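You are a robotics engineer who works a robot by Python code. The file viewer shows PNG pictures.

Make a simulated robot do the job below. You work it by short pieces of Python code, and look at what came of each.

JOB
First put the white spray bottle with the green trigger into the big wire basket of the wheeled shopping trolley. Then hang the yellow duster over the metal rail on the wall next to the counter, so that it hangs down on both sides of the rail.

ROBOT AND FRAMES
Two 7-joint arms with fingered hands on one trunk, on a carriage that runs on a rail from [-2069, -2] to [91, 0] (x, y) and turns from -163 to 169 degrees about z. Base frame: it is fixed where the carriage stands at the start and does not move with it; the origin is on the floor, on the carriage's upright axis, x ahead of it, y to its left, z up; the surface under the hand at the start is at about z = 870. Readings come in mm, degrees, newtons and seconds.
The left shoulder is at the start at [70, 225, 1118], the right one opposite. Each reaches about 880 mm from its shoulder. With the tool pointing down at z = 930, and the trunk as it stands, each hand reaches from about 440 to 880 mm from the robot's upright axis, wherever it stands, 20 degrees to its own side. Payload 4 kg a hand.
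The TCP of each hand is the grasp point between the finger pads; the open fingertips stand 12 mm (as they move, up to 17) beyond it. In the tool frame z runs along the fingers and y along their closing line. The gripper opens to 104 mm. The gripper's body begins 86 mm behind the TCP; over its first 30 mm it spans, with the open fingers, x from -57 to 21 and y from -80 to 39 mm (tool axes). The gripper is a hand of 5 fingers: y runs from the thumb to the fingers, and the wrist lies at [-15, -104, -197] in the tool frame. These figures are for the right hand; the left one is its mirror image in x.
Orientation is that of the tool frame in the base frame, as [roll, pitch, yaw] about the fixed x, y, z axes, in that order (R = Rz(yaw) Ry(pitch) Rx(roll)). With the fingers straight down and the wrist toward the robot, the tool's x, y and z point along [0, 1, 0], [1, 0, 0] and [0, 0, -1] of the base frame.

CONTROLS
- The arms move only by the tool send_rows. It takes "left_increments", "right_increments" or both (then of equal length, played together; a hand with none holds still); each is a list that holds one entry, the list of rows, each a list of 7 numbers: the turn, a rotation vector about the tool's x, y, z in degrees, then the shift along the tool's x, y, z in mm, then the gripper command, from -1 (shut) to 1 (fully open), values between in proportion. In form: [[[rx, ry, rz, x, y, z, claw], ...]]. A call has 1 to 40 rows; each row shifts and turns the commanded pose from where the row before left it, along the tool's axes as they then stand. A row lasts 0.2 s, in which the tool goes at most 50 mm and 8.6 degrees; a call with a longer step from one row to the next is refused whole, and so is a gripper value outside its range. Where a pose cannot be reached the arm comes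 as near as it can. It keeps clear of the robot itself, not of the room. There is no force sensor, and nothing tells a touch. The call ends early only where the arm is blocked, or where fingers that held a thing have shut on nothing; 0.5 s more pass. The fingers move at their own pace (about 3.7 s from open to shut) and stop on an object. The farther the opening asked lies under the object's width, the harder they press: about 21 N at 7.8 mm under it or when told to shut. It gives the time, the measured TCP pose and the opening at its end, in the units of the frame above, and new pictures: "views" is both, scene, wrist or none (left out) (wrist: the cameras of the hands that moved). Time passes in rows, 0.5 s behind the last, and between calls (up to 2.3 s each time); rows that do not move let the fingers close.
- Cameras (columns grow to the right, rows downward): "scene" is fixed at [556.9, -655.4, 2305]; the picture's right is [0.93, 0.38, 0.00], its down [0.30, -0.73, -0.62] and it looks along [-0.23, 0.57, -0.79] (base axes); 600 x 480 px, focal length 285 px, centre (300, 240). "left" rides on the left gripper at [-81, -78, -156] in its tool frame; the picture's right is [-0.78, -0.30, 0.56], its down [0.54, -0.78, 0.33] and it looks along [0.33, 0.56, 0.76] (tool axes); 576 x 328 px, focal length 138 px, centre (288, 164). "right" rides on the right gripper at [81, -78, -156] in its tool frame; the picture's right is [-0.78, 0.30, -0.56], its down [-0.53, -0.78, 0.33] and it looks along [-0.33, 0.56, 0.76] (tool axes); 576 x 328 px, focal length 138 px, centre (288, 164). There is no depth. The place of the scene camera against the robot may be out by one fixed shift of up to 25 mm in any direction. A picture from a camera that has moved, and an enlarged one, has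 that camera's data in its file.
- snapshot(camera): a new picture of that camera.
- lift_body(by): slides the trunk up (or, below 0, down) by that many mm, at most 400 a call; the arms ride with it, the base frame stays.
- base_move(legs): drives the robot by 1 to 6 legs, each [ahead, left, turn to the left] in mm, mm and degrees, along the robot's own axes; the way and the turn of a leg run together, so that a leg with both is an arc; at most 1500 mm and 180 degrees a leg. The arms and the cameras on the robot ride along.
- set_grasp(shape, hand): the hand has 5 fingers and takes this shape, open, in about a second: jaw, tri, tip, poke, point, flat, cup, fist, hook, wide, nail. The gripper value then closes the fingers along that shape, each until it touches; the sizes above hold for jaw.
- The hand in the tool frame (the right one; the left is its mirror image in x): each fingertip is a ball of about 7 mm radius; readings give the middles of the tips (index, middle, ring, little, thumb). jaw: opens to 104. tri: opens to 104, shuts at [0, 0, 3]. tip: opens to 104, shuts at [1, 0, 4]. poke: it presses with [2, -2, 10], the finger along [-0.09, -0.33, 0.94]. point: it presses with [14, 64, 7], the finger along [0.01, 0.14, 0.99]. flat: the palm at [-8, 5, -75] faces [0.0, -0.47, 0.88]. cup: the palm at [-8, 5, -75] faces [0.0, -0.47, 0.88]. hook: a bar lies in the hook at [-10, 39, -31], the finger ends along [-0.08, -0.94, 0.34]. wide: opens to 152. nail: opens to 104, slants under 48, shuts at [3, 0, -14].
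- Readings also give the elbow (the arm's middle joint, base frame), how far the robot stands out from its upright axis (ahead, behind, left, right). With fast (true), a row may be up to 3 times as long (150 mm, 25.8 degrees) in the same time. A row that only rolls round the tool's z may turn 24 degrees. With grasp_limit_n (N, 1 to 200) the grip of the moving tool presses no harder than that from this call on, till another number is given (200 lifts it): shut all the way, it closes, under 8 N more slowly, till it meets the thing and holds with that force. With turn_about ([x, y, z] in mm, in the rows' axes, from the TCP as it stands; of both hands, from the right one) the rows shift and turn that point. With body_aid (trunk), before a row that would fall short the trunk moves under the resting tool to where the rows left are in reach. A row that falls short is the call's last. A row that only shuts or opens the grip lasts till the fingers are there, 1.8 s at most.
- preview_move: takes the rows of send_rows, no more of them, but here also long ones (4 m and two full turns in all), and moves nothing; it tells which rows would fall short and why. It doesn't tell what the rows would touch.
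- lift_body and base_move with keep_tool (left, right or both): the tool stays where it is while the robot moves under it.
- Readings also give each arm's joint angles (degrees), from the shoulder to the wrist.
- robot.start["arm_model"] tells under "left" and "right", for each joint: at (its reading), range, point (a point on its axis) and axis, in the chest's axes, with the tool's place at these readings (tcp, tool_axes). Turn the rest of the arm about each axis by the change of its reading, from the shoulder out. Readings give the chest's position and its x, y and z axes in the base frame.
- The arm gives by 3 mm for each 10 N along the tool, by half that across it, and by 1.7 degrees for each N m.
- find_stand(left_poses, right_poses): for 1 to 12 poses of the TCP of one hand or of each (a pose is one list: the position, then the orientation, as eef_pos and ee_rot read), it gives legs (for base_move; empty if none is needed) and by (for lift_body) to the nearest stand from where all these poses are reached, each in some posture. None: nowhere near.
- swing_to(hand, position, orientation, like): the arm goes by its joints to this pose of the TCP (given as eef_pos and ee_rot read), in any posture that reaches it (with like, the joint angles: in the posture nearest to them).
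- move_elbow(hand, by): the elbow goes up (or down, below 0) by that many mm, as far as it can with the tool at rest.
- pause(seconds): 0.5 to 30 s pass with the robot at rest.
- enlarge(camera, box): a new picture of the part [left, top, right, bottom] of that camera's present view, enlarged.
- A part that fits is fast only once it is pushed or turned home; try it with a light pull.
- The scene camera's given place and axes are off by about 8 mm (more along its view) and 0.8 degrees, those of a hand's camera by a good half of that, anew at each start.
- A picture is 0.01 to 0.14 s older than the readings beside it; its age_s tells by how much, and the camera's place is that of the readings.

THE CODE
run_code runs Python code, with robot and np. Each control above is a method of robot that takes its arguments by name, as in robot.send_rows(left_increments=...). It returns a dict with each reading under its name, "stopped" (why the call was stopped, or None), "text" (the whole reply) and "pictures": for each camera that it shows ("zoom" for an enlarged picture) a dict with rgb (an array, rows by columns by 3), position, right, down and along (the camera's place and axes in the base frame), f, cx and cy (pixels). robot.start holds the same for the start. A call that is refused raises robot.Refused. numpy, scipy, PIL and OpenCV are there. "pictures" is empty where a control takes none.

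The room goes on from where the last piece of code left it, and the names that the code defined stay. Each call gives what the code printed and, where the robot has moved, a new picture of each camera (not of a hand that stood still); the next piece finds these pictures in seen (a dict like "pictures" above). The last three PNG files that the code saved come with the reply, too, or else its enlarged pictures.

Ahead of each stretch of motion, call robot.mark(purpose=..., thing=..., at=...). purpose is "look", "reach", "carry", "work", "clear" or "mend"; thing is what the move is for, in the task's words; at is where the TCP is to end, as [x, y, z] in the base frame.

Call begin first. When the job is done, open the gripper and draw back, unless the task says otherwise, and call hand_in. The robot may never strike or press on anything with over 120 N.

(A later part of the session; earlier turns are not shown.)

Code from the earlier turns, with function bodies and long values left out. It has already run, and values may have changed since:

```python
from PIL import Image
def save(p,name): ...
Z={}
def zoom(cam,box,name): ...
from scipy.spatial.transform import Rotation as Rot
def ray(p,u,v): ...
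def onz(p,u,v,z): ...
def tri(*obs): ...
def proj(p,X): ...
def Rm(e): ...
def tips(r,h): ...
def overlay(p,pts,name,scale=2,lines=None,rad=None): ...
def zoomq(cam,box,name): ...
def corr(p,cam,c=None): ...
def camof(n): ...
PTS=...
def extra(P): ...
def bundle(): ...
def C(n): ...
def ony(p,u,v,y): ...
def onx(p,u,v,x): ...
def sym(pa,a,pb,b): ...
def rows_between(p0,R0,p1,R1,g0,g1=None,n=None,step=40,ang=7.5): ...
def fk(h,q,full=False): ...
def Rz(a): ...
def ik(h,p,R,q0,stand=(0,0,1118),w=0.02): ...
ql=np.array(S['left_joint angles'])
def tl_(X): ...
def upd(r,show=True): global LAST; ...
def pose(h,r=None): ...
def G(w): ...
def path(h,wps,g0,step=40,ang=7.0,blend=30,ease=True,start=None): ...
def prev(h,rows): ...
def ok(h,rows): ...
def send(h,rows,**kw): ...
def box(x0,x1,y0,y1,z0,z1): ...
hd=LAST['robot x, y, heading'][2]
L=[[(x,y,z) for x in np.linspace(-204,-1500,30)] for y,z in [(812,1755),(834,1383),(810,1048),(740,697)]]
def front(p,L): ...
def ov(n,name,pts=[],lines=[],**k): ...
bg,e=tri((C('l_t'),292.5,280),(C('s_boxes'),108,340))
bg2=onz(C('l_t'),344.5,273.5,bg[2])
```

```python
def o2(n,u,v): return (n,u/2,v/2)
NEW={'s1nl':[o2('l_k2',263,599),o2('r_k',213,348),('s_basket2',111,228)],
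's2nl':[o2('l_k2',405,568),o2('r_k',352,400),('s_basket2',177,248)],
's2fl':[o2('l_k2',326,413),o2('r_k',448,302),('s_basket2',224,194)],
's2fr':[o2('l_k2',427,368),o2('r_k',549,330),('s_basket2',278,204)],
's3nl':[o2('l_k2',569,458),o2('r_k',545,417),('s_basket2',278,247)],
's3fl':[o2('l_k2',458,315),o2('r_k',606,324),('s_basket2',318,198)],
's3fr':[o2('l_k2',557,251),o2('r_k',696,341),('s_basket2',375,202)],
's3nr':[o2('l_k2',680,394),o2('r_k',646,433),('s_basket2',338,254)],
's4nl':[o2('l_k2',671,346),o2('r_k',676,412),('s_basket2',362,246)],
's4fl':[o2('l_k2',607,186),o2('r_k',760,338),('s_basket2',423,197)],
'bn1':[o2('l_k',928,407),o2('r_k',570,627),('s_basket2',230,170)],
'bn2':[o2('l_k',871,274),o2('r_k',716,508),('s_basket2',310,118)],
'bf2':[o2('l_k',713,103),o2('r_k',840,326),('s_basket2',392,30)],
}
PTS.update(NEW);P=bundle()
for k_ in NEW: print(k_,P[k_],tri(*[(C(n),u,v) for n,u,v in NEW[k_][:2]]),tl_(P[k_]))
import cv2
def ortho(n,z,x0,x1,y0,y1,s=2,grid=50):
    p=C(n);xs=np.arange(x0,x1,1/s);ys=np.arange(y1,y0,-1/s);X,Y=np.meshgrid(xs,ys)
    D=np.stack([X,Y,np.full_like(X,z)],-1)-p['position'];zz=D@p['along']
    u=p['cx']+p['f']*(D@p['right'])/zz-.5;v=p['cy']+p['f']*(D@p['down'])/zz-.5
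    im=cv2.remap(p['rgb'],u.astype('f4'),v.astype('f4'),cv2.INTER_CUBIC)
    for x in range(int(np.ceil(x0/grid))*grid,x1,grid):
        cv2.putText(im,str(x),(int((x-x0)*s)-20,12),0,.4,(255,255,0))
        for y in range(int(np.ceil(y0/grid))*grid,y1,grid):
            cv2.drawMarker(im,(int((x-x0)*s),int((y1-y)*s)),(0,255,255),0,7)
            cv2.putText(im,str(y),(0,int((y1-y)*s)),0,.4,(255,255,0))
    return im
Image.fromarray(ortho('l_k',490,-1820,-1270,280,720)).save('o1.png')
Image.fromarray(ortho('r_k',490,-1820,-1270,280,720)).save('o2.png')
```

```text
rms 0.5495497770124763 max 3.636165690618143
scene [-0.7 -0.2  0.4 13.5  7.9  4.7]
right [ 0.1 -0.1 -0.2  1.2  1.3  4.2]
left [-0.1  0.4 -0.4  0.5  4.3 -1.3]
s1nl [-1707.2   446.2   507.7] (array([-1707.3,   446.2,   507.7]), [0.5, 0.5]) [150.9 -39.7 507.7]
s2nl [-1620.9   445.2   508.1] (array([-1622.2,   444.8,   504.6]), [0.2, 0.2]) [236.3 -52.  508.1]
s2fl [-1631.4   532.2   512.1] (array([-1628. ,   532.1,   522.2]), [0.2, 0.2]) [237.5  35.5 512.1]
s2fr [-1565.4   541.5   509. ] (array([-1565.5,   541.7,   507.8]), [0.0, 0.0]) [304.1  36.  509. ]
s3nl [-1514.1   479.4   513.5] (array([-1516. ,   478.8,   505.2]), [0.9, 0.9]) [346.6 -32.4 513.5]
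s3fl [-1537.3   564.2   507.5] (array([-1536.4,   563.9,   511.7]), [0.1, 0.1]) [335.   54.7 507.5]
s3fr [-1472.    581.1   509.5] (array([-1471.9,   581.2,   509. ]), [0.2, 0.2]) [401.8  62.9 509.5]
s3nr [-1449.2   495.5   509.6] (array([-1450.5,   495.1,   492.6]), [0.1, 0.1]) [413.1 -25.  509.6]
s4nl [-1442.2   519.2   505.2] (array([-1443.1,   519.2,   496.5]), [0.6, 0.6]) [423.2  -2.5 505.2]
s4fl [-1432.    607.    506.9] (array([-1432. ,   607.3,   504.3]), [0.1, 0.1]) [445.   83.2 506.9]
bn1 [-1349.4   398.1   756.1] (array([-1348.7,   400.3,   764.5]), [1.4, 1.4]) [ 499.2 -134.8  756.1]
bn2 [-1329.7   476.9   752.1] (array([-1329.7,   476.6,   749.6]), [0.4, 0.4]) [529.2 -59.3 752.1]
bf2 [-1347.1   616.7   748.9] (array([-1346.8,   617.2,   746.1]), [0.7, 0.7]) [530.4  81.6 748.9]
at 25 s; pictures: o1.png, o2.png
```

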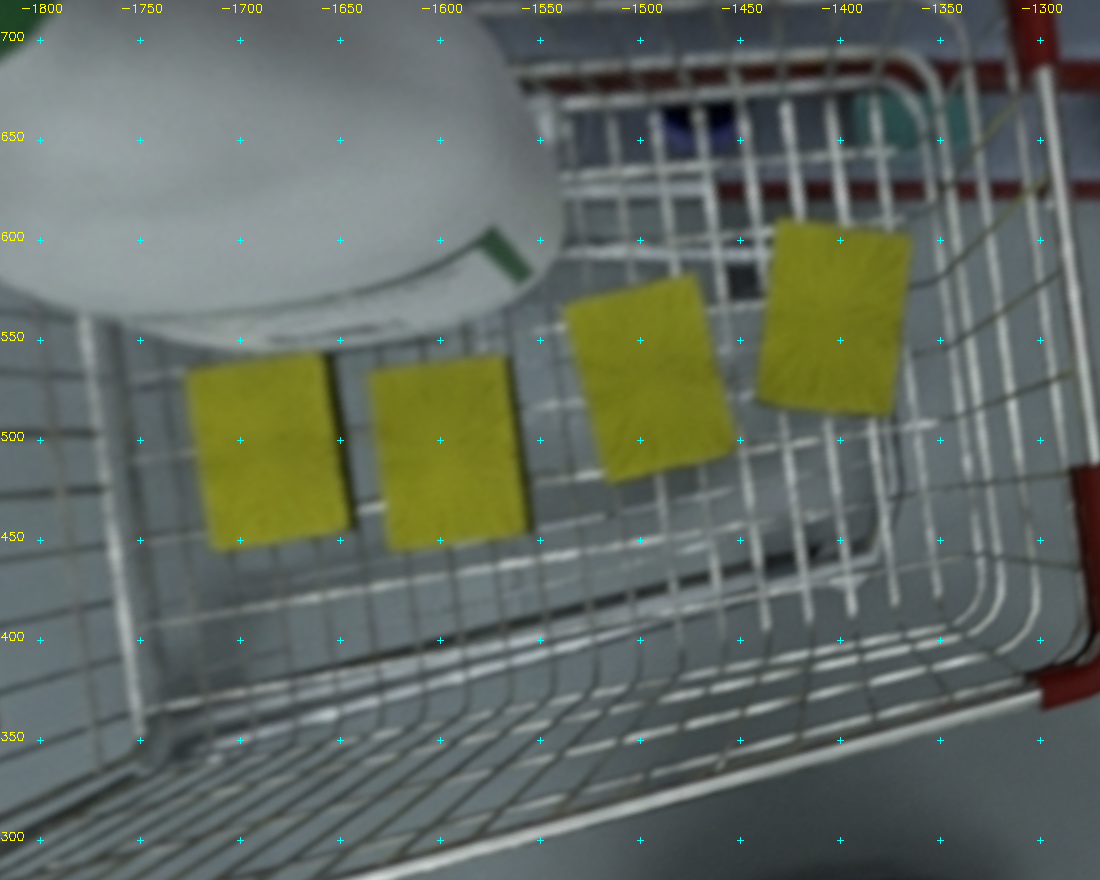

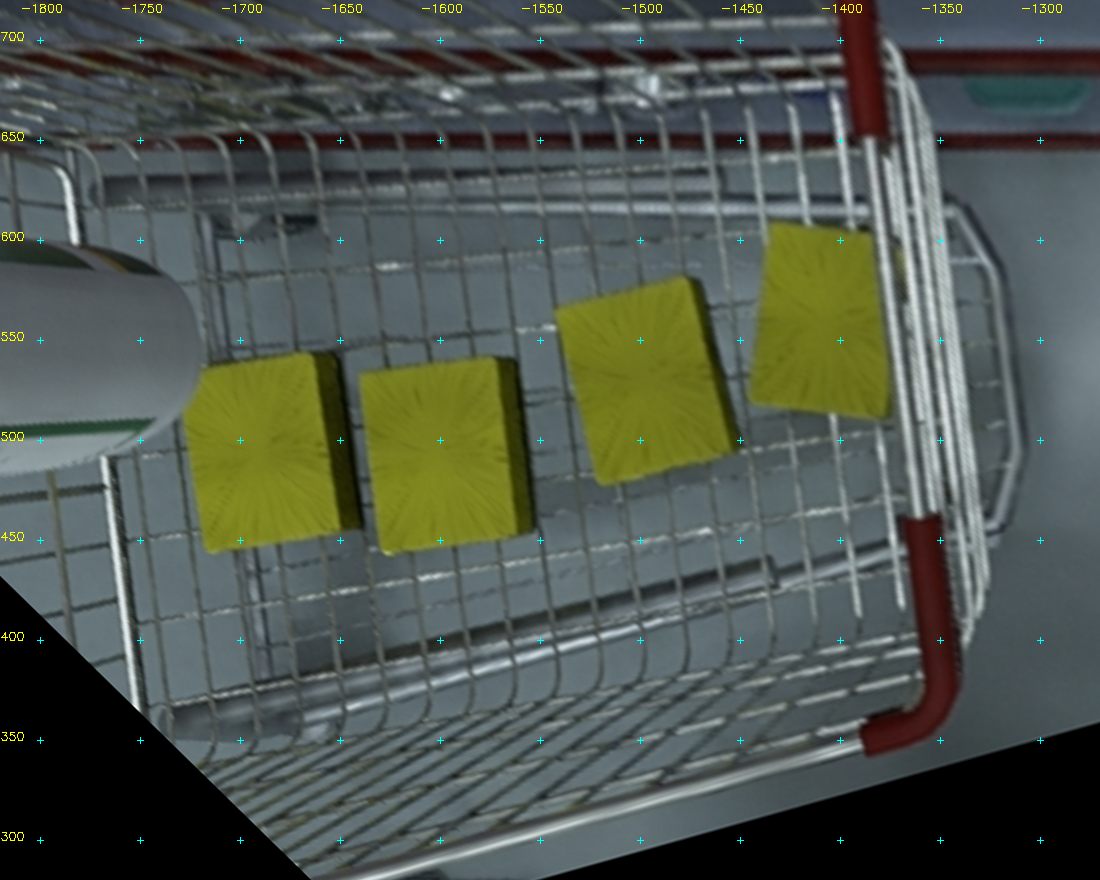

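```python
def hp(im):
    g=im.astype('f4').mean(2);return np.abs(cv2.GaussianBlur(g,(0,0),1.5)-cv2.GaussianBlur(g,(0,0),6))
for reg in [(-1480,-1370,440,490),(-1740,-1560,405,440),(-1530,-1440,590,650),(-1775,-1735,380,480)]:
    sc_=[]
    for z in range(450,515,4):
        a=hp(ortho('l_k',z,*reg,grid=5000));b_=hp(ortho('r_k',z,*reg,grid=5000))
        sc_.append((round(float(np.corrcoef(a.ravel(),b_.ravel())[0,1]),2),z))
    print(reg,sorted(sc_)[::-1][:4])
Ls=[[P[k_],P[k_]-[0,0,25]] for k_ in ['s2fr','s3nr','s3fr']]
q=onz(C('s_basket2'),407,268,508);Ls.append([q,q-[0,0,25]])
ov('s_basket2','o1',lines=Ls);ov('r_k','o2',lines=Ls)
def ell(c,R,a,b,e=2.6):
    t=np.linspace(0,2*np.pi,50);f=lambda x:np.sign(x)*abs(x)**(2/e)
    return [np.array(c)+R@[a*f(np.cos(x)),b*f(np.sin(x)),0] for x in t]
E=[ell([570,-171,z],Rz(1.5),50,29) for z in (876,960)]
ims=[]
for n in ['s_bottle','l_counter','r_a','l_a']:
    ov(n,'t',lines=E,scale=1);ims.append(Image.open('t.png').copy())
W=Image.new('RGB',(1200,810));W.paste(ims[0],(0,0));W.paste(ims[1],(600,0));W.paste(ims[2],(0,480));W.paste(ims[3],(600,480));
import os;os.remove('t.png');W.save('o3.png')
```

```text
(-1480, -1370, 440, 490) [(0.39, 478), (0.37, 474), (0.3, 482), (0.26, 470)]
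(-1740, -1560, 405, 440) [(0.49, 482), (0.49, 478), (0.47, 486), (0.47, 474)]
(-1530, -1440, 590, 650) [(0.1, 498), (0.09, 502), (0.08, 514), (0.08, 494)]
(-1775, -1735, 380, 480) [(0.64, 466), (0.63, 462), (0.59, 490), (0.59, 486)]
at 25 s; pictures: o1.png, o2.png, o3.png
```

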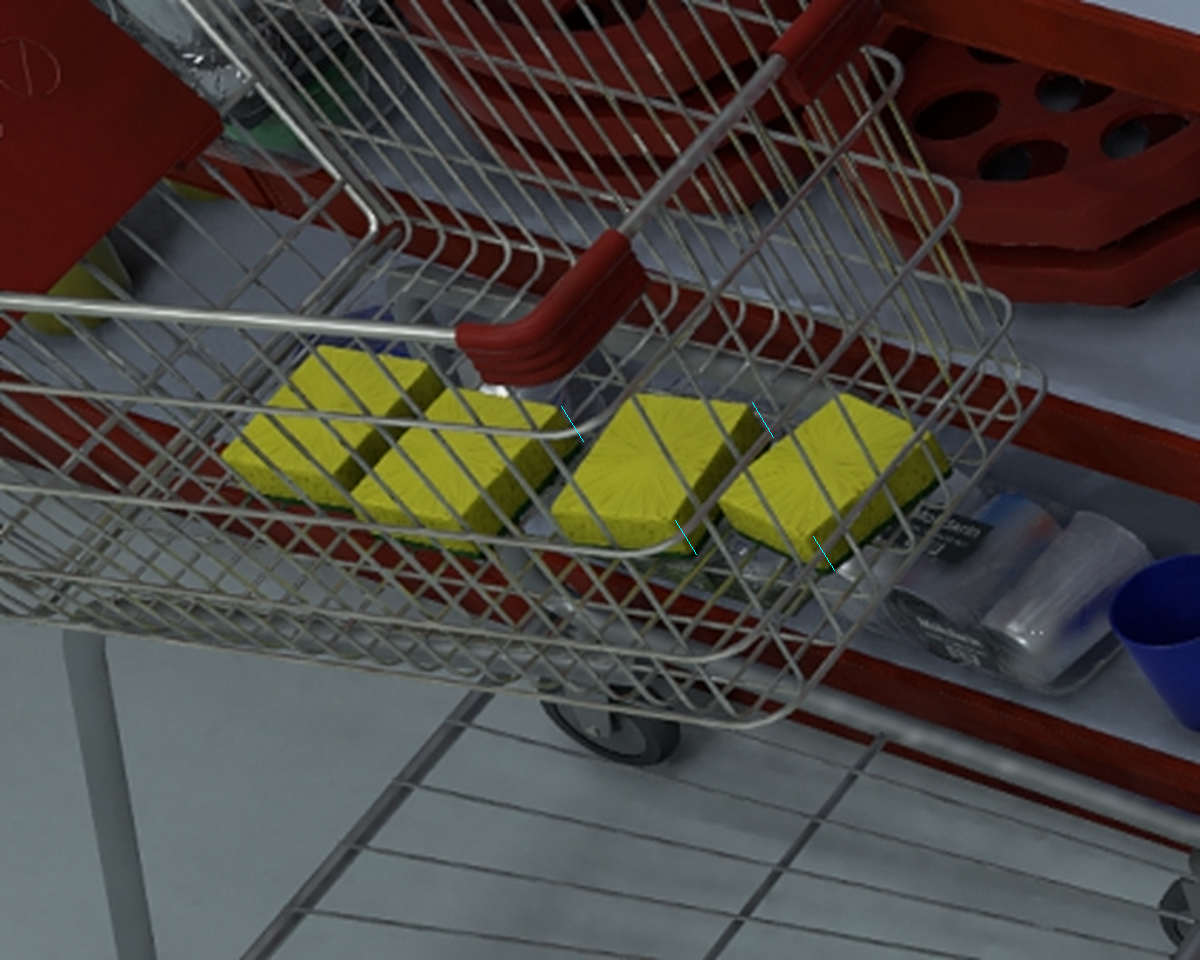

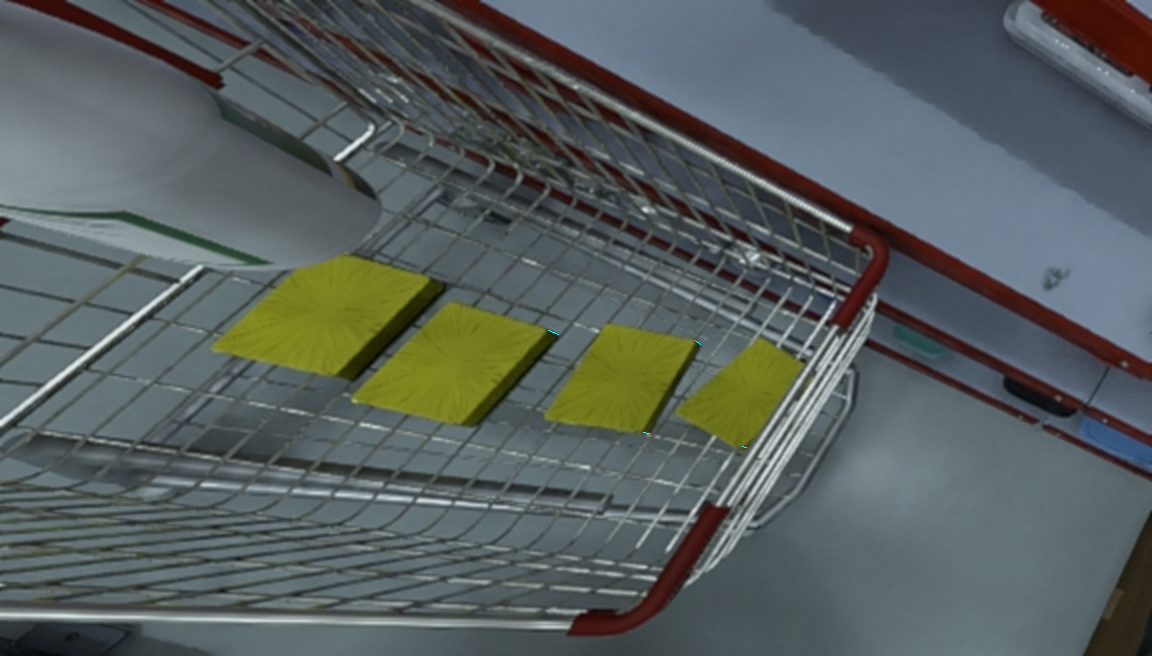

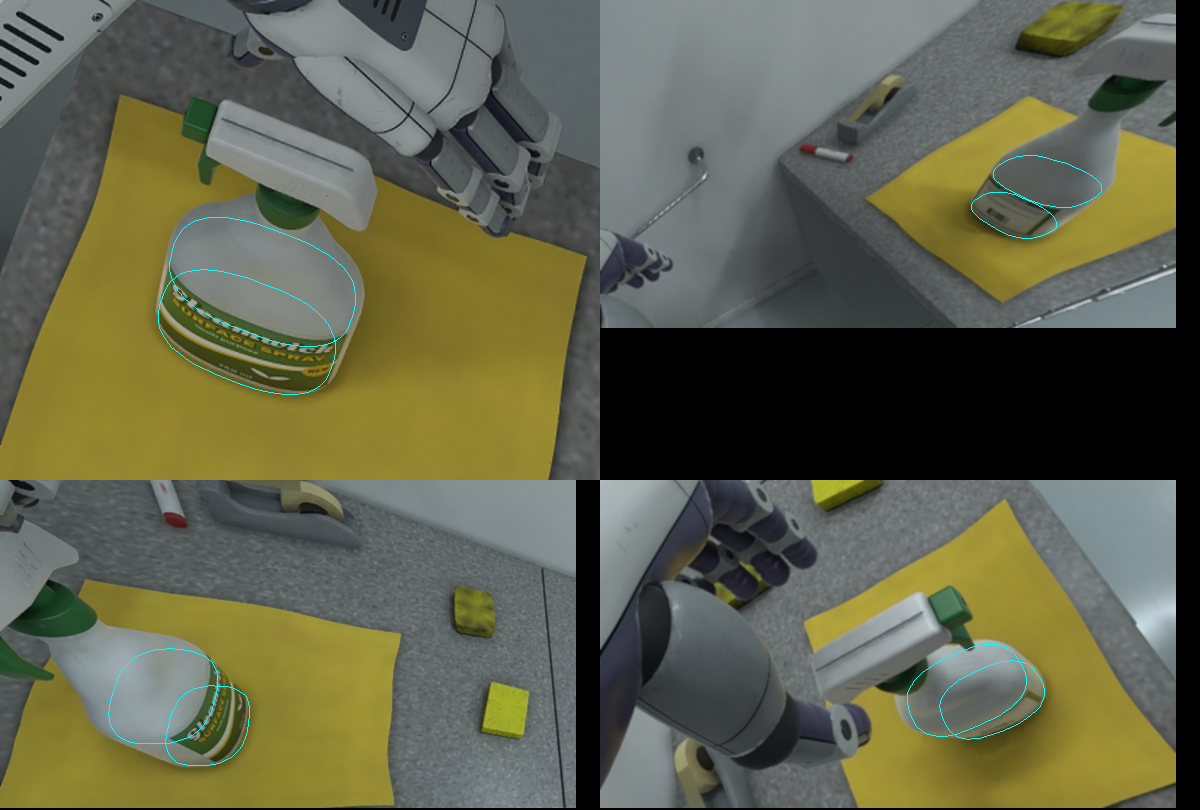

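```python
robot.mark(purpose='carry',thing='white spray bottle with the green trigger',at=[-1638,586,731])
Rp=Rm([180,0,186])
rows,_=path('left',[([-1638,585,1030],Rp,-1),([-1638,585,780],Rp,-1)],-1,step=32,blend=50)
if ok('left',rows): send('left',rows)
p,R=pose('left');E=[ell(p+R@[3,0,z],R,50,29) for z in (249,165)]
Ls=[[P[k_] for k_ in ['s2nl','s2fl','s2fr']],[P[k_] for k_ in ['s3nl','s3fl','s3fr','s3nr','s3nl']]]
zoomq('left',[270,145,460,290],'l_m');ov('l_m','o1',lines=E+Ls)
zoomq('right',[0,100,200,240],'r_m');ov('r_m','o2',lines=E+Ls)
zoomq('scene',[90,150,170,220],'s_m');ov('s_m','o3',lines=E+Ls)
```

```text
every row is in reach
stopped: None
  time_s 28.9
  left_eef_pos [-1640.2, 585.8, 779.7]
  left_ee_rot [179.9, 0.2, -173.8]
  left_grip_width 16.2
  left_shape jaw
  left_joint angles [69.0, 57.2, -87.3, 102.9, 41.2, -58.2, 65.7]
  left_elbow [-1858.2, 249.3, 1047.6]
  right_eef_pos [-1172.7, 597.9, 1268.4]
  robot x, y, heading [-1353.7, -1.9, 91.0]
  chest position [-1351.7, -1.2, 1119.0]
at 29 s; pictures: scene, left, o1.png, o2.png, o3.png
```

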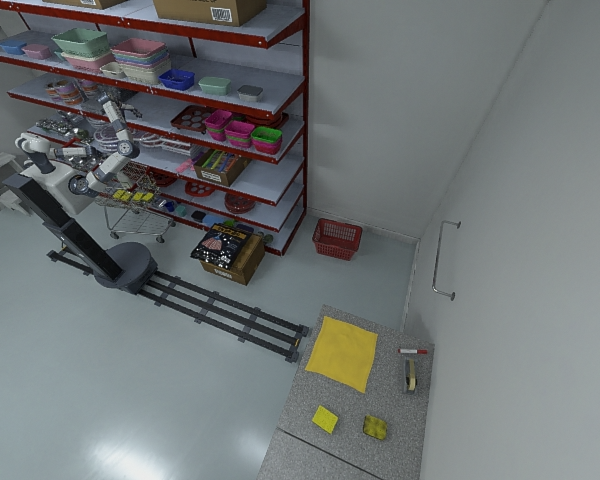

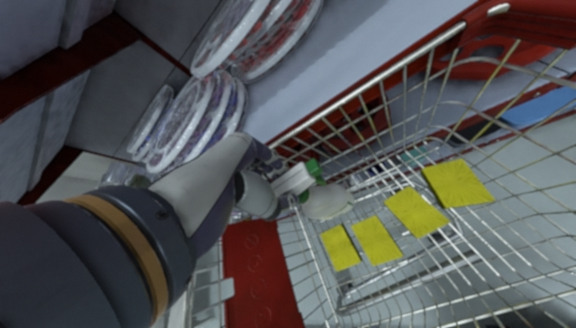

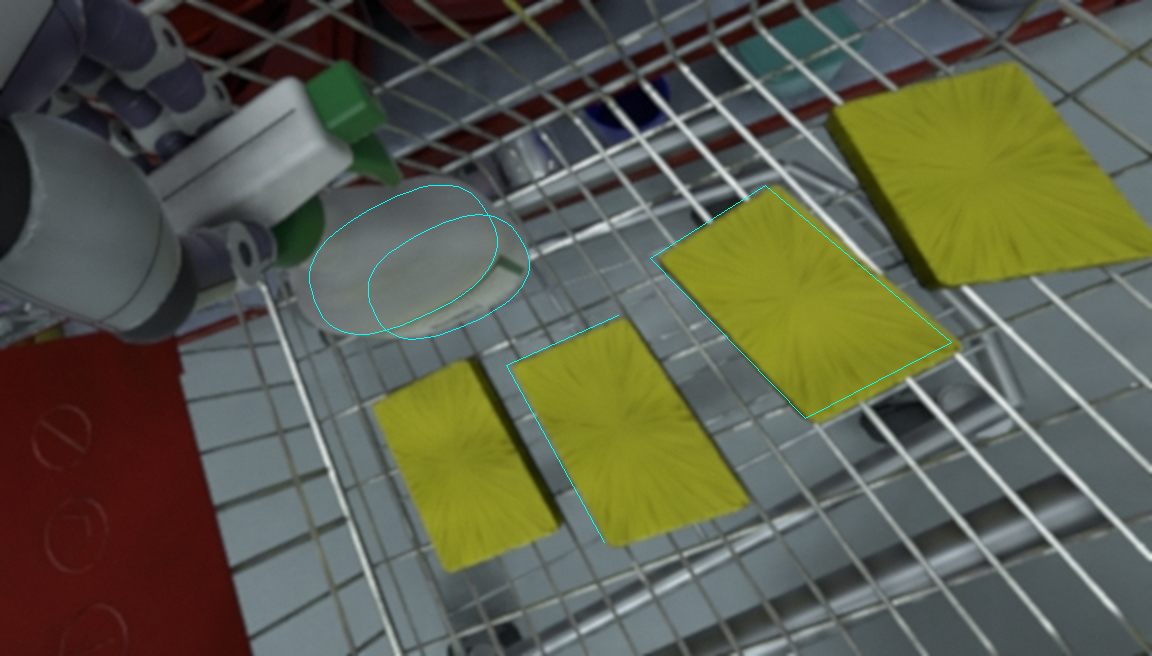

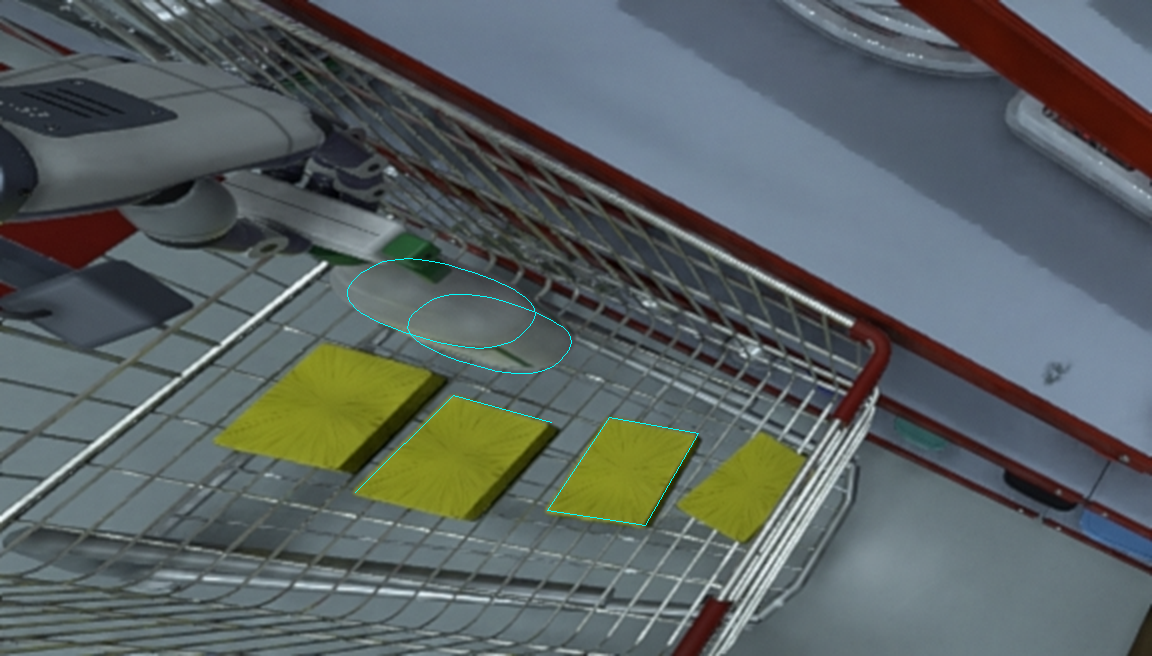

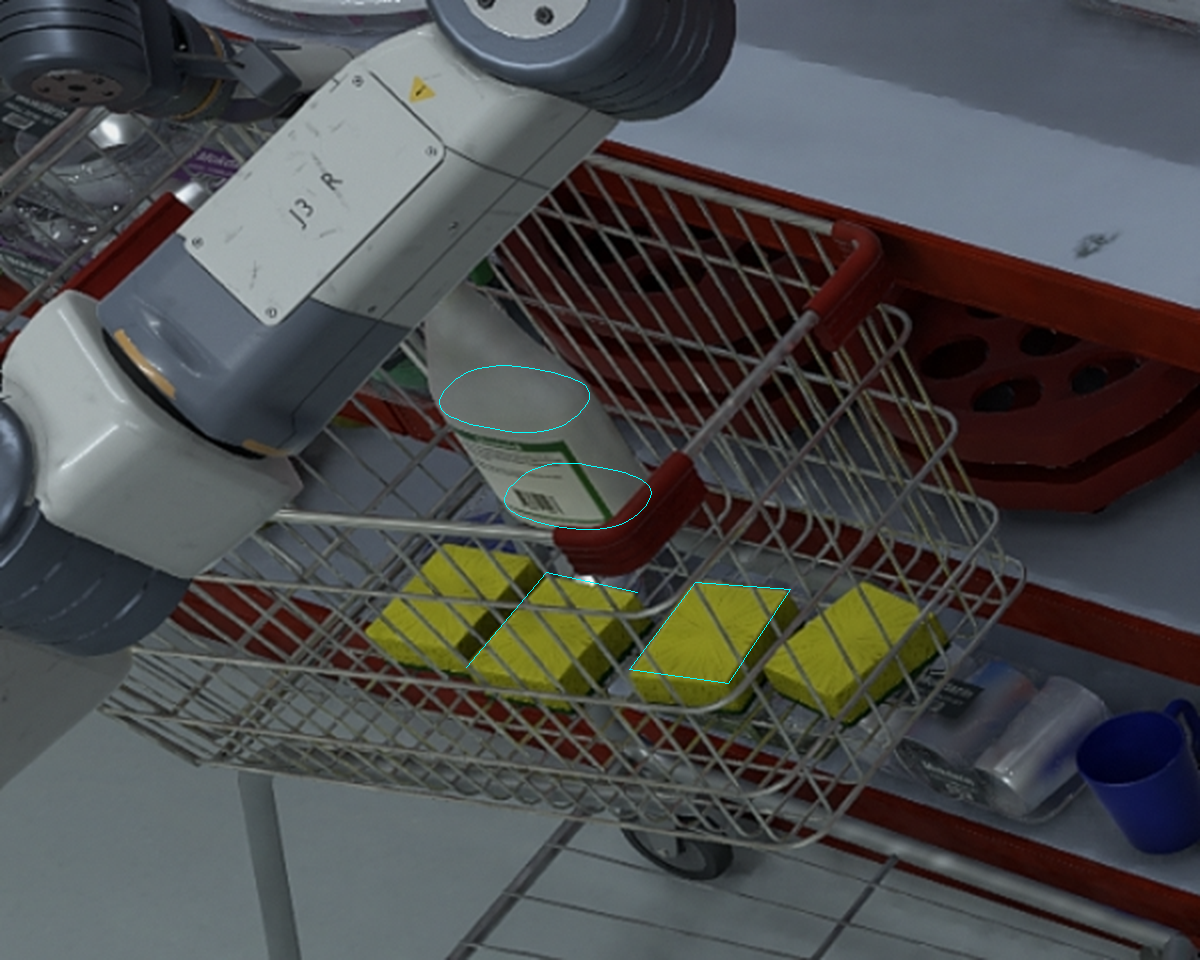

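```python
rows=[[0,0,0,0,0,d,-1.0] for d in (10,16,12,7,3.5,2)]
send('left',rows)
p,R=pose('left');E=[ell(p+R@[3,0,z],R,50,29) for z in (249,165)]
zoomq('left',[270,145,460,290],'l_n');ov('l_n','o1',lines=E+Ls)
zoomq('scene',[90,150,170,220],'s_n');ov('s_n','o3',lines=E+Ls)
```

```text
stopped: None
  time_s 30.3
  left_eef_pos [-1637.3, 587.8, 741.0]
  left_ee_rot [179.2, 0.1, -173.9]
  left_grip_width 16.2
  left_shape jaw
  left_joint angles [65.7, 55.0, -89.1, 99.0, 36.5, -53.8, 68.5]
  left_elbow [-1846.9, 253.8, 1034.2]
  right_eef_pos [-1172.2, 596.0, 1269.2]
  robot x, y, heading [-1353.7, -1.9, 91.0]
  chest position [-1349.9, -1.8, 1119.5]
at 30 s; pictures: scene, left, o1.png, o3.png
```

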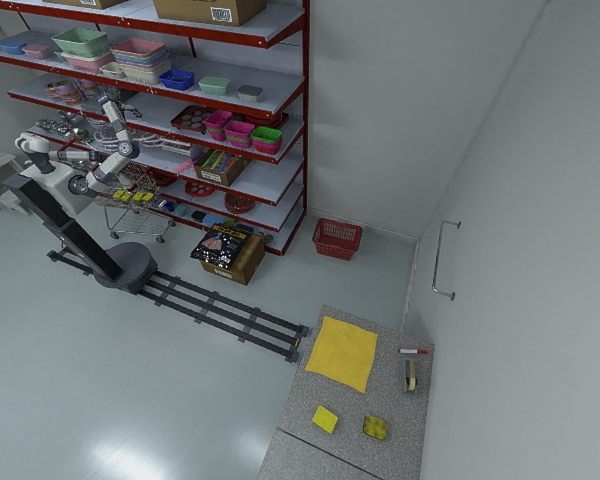

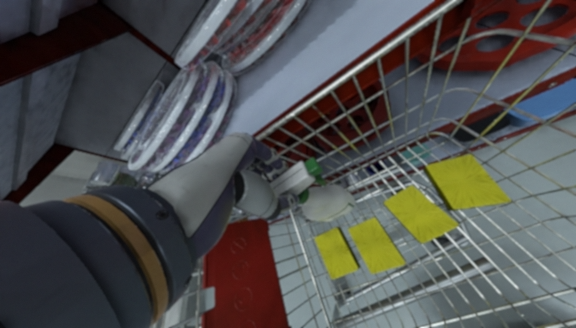

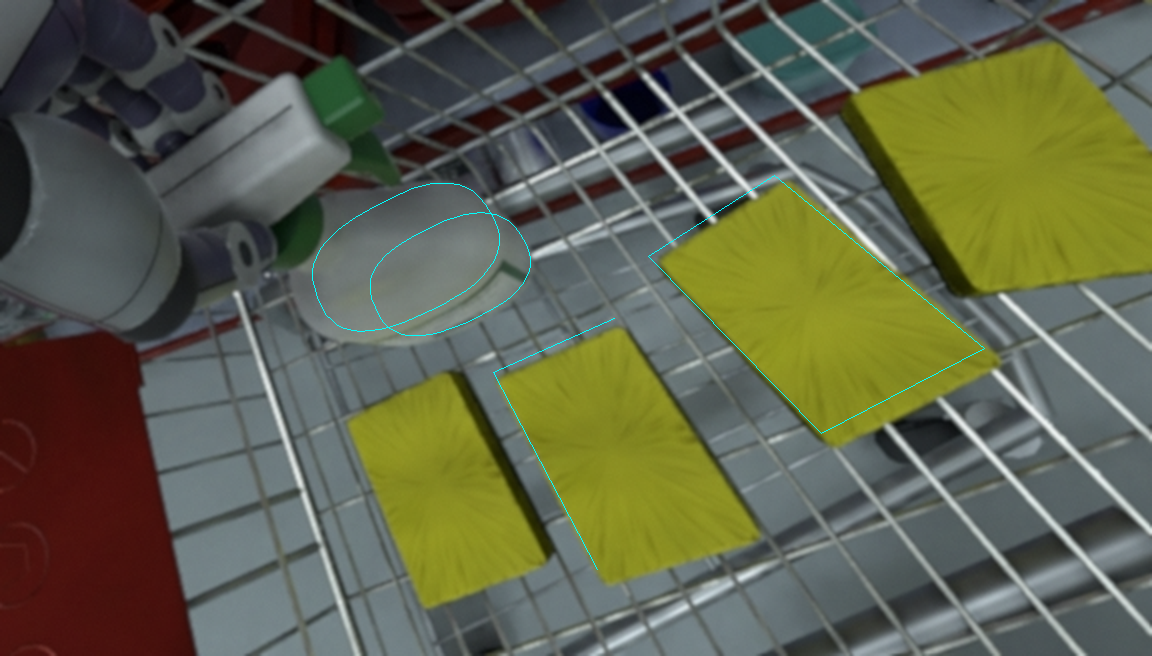

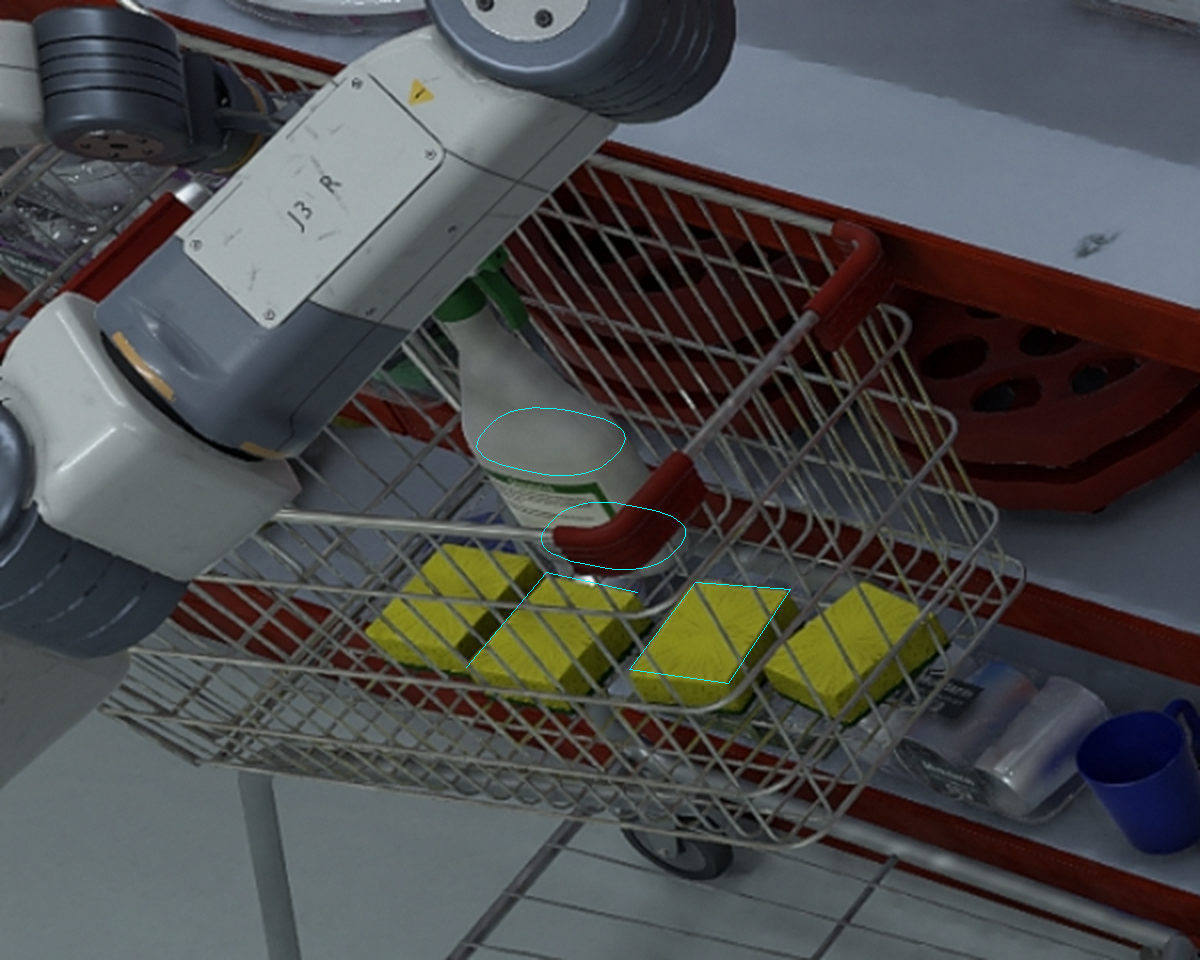

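```python
send('left',[[0,0,0,0,0,-4,-1.0],[0,0,0,0,0,-4,-1.0]])
p,R=pose('left');E=[ell(p+R@[3,0,z],R,50,29) for z in (249,165)]
zoomq('left',[270,145,460,290],'l_n');ov('l_n','o1',lines=E+Ls)
zoomq('right',[0,100,200,240],'r_m');ov('r_m','o2',lines=E+Ls)
```

```text
stopped: None
  time_s 31.2
  left_eef_pos [-1639.4, 586.8, 741.7]
  left_ee_rot [179.8, 0.1, -173.8]
  left_grip_width 16.2
  left_shape jaw
  left_joint angles [65.8, 55.3, -89.0, 99.4, 37.1, -54.3, 68.1]
  left_elbow [-1846.5, 253.2, 1032.9]
  right_eef_pos [-1172.0, 596.3, 1267.8]
  robot x, y, heading [-1353.7, -1.9, 91.0]
  chest position [-1351.8, -2.3, 1118.7]
at 31 s; pictures: scene, o1.png, o2.png
```

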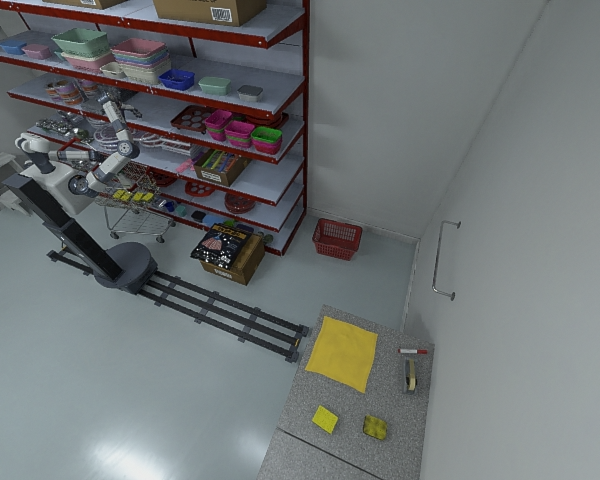

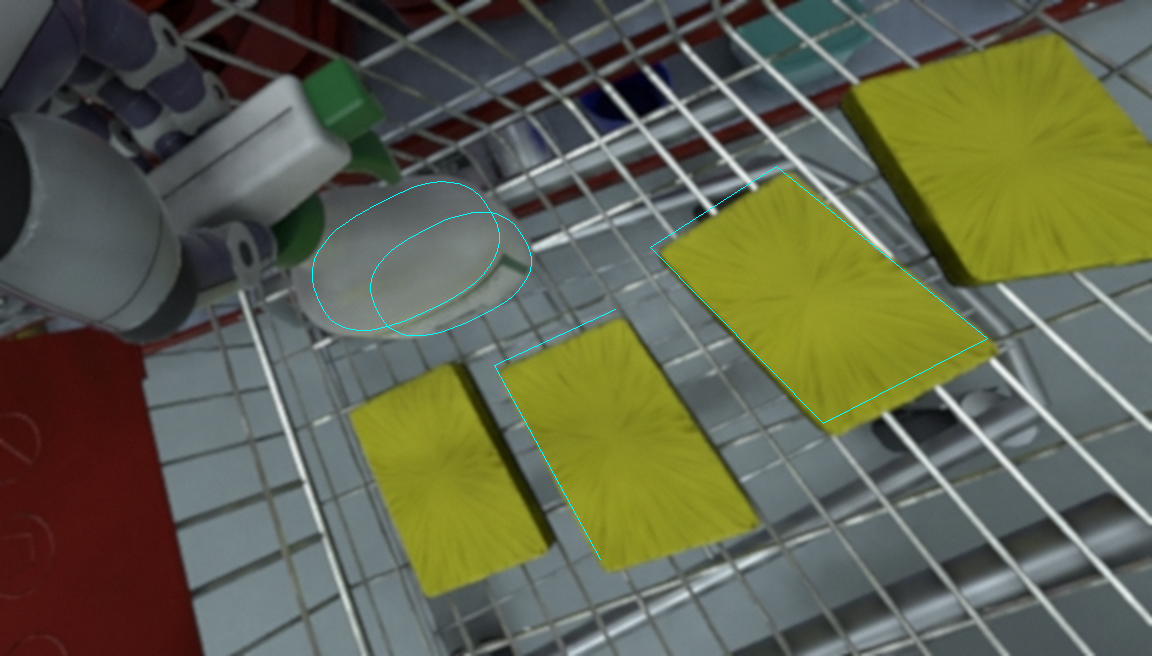

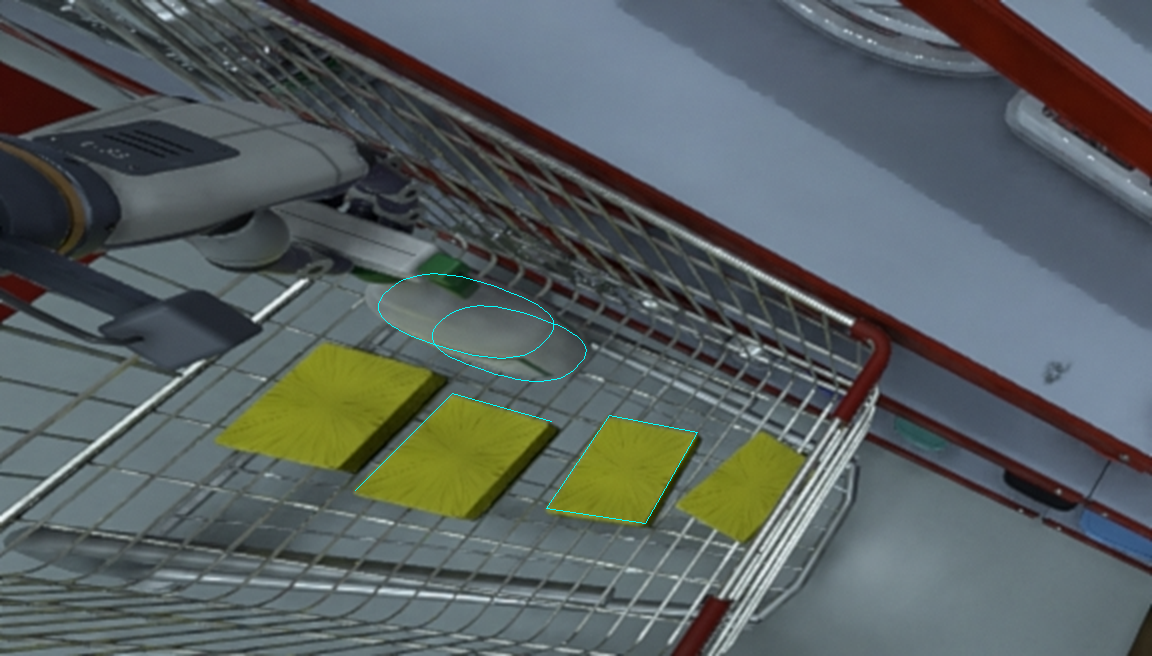

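```python
def Rt(az,tilt):  # closing line (thumb->fingers) heading az; fingers tilted forward by tilt
    return Rz(az)@Rot.from_euler('y',-tilt,degrees=True).as_matrix()@Rm([180,0,90])
seq=[([503,-110,1000],Rt(-45,0)),([503,-110,880],Rt(-45,0)),([570,-150,1100],Rt(-40,15)),([600,-120,1270],Rt(-30,35)),([760,200,1400],Rt(-10,50)),([968,400,1420],Rt(0,50)),([968,400,1200],Rt(0,45)),([880,400,1190],Rt(0,45)),([790,400,1080],Rt(0,45)),([820,400,980],Rt(0,45))]
for st in [(88,-10,1118),(88,-20,1118),(88,-20,1230),(88,-28,1230)]:
    q=np.array(ql);print(st)
    for X,R_ in seq:
        q,e,el=ik('left',X,R_,q,st);print('  ',X,q,round(e,1),el)
```

```text
(88, -10, 1118)
   [503, -110, 1000] [ 85.9  22.8 -70.5 123.6  63.5 -90.   61. ] 0.0 [ 531.3  266.4 1101.6]
   [503, -110, 880] [ 73.6  25.3 -82.1 124.9  45.4 -81.5  62.5] 0.0 [ 517.2  282.2 1031.4]
   [570, -150, 1100] [ 92.9  19.5 -66.2 113.9  56.5 -86.7  59.5] 0.0 [ 533.5  247.7 1142.7]
   [600, -120, 1270] [106.2  21.2 -59.2 110.2  50.1 -90.   61.6] 0.0 [ 517.4  261.5 1217.9]
   [760, 200, 1400] [107.2  51.5 -51.1  93.   50.5 -71.1  33.7] 0.0 [ 447.3  425.5 1196.2]
   [968, 400, 1420] [120.9  28.  -44.8   7.   59.1 -36.3 -23.2] 19.3 [ 473.7  310.  1287.6]
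   [968, 400, 1200] [106.4  31.  -36.    3.   68.6 -38.9 -39. ] 37.6 [ 501.2  323.1 1217.7]
   [880, 400, 1190] [111.1  35.5 -36.1   3.   68.7 -57.5 -41.1] 95.9 [ 483.5  349.3 1235.3]
   [790, 400, 1080] [ 99.5  45.1 -25.2   3.   80.9 -73.4 -58.9] 165.0 [ 472.8  399.  1176.4]
   [820, 400, 980] [ 79.4  44.7 -10.8   3.   97.  -64.8 -79.4] 149.5 [ 477.2  399.8 1092.2]
(88, -20, 1118)
   [503, -110, 1000] [ 85.3  34.4 -68.3 131.4  64.7 -93.4  66.3] 0.0 [ 564.3  253.9 1101.4]
   [503, -110, 880] [ 71.8  37.  -80.3 132.8  44.1 -84.5  67.7] 0.0 [ 549.3  272.5 1032.8]
   [570, -150, 1100] [ 92.8  31.3 -64.4 121.7  57.8 -91.4  63.6] 0.0 [ 566.9  236.8 1141.2]
   [600, -120, 1270] [107.3  32.1 -58.3 116.9  52.2 -96.1  63.6] 0.0 [ 551.1  247.8 1216.3]
   [760, 200, 1400] [109.5  64.4 -50.   98.5  52.4 -75.9  32.3] 0.0 [ 471.5  419.2 1183.6]
   [968, 400, 1420] [127.   38.5 -43.    7.5  52.4 -42.8 -26.5] 3.3 [ 497.4  304.4 1294.7]
   [968, 400, 1200] [ 84.3  67.7 -49.3  60.6  58.1 -37.6   9.4] 0.0 [ 471.2  428.6 1116.7]
   [880, 400, 1190] [ 77.9  85.9 -52.8  85.8  55.4 -37.8  28.8] 0.0 [ 385.6  490.8 1121.4]
   [790, 400, 1080] [ 86.8 105.7 -82.7 109.2  28.5 -26.3  64.6] 0.0 [ 276.3  524.9 1124.6]
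   [820, 400, 980] [  95.4   99.9 -106.9  102.3   -9.2  -22.7   99.6] 0.0 [ 309.8  518.6 1108.4]
(88, -20, 1230)
   [503, -110, 1000] [ 71.4  36.7 -78.1 133.   45.1 -86.   66.8] 0.0 [ 549.2  270.9 1143. ]
   [503, -110, 880] [ 58.8  37.4 -88.3 126.1  26.  -74.7  67.7] 0.0 [ 523.1  284.  1084.4]
   [570, -150, 1100] [ 79.   34.  -71.7 127.6  41.3 -85.8  67.2] 0.0 [ 561.2  252.9 1180.3]
   [600, -120, 1270] [ 92.8  35.6 -62.4 129.9  38.8 -95.1  70.2] 0.0 [ 562.2  262.  1253.3]
   [760, 200, 1400] [ 95.2  78.7 -53.2 114.8  47.9 -63.8  46. ] 0.0 [ 419.5  470.3 1249.3]
   [968, 400, 1420] [101.2  61.1 -53.1  50.4  59.2 -41.2   0.8] 0.0 [ 492.2  400.7 1276.5]
   [968, 400, 1200] [ 71.4  74.  -57.2  67.   50.7 -22.2  28.3] 0.0 [ 442.2  453.2 1205.1]
   [880, 400, 1190] [ 67.6  91.3 -63.8  90.7  31.8 -22.8  59.5] 0.0 [ 359.1  502.9 1234.3]
   [790, 400, 1080] [  84.8  103.7 -100.7  107.5  -18.2  -24.8  109.5] 0.1 [ 287.4  523.3 1231.8]
   [820, 400, 980] [  77.3   91.7 -110.4   94.8  -46.   -33.4  142. ] 0.0 [ 353.8  504.9 1221.2]
(88, -28, 1230)
   [503, -110, 1000] [ 70.3  46.8 -77.2 139.3  44.7 -87.3  71.2] 0.0 [ 572.2  262.8 1151. ]
   [503, -110, 880] [ 56.8  46.9 -87.7 131.8  23.3 -75.8  72.8] 0.0 [ 548.3  275.6 1095.2]
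   [570, -150, 1100] [ 78.7  44.6 -70.6 134.1  42.1 -88.1  70.8] 0.0 [ 583.5  246.3 1186.5]
   [600, -120, 1270] [ 93.9  45.6 -61.1 135.5  41.8 -98.7  72.3] 0.0 [ 583.7  252.4 1256.8]
   [760, 200, 1400] [ 50.2  66.1  11.3 118.1  42.6 -83.5  25.7] 0.0 [ 504.4  387.1 1159.1]
   [968, 400, 1420] [ 83.2  59.3  -3.7  55.8  38.  -56.6 -14. ] 0.0 [ 547.7  340.6 1229.3]
   [968, 400, 1200] [ 38.4  50.4  29.5  71.5  38.3 -49.9 -16.8] 0.0 [ 508.1  335.2 1077. ]
   [880, 400, 1190] [ 23.4  44.   46.1  93.5  37.6 -61.3 -14.7] 0.0 [ 464.6  334.  1020.4]
   [790, 400, 1080] [  5.2  26.4  61.2 109.2  44.6 -58.5 -23.6] 0.0 [366.1 295.9 935.4]
   [820, 400, 980] [  3.9  21.   58.   96.8  50.8 -44.1 -37.5] 0.0 [348.3 272.6 920.3]
at 31 s; pictures: none, as the robot has not moved
```

```python
robot.mark(purpose='clear',thing='white spray bottle with the green trigger',at=[-1639,586,858])
send('left',[[0,0,0,0,0,0,G(54)]])
upd(robot.lift_body(by=120))
zoomq('left',[250,130,460,290],'l_o');ov('l_o','o1',lines=E)
zoomq('scene',[90,150,170,220],'s_o');ov('s_o','o3',lines=E)
```

```text
stopped: None
  time_s 33.2
  left_eef_pos [-1639.6, 585.8, 737.1]
  left_ee_rot [179.9, 0.1, -173.8]
  left_grip_width 53.7
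  left_shape jaw
  left_joint angles [65.4, 55.2, -89.1, 99.1, 36.7, -54.0, 68.3]
  left_elbow [-1847.4, 253.9, 1029.5]
  right_eef_pos [-1172.2, 596.5, 1267.7]
  robot x, y, heading [-1353.7, -1.9, 91.0]
  chest position [-1351.9, -2.1, 1118.8]
stopped: None
  time_s 35.2
  left_eef_pos [-1638.6, 586.8, 856.1]
  left_ee_rot [179.9, 0.1, -173.8]
  left_grip_width 53.7
  left_shape jaw
  left_joint angles [65.9, 55.1, -89.9, 98.9, 36.7, -53.7, 68.7]
  left_elbow [-1847.8, 252.9, 1155.4]
  right_eef_pos [-1172.5, 596.7, 1387.8]
  robot x, y, heading [-1353.7, -1.9, 91.0]
  chest position [-1351.7, -1.8, 1239.2]
at 35 s; pictures: scene, right, left, o1.png, o3.png
```

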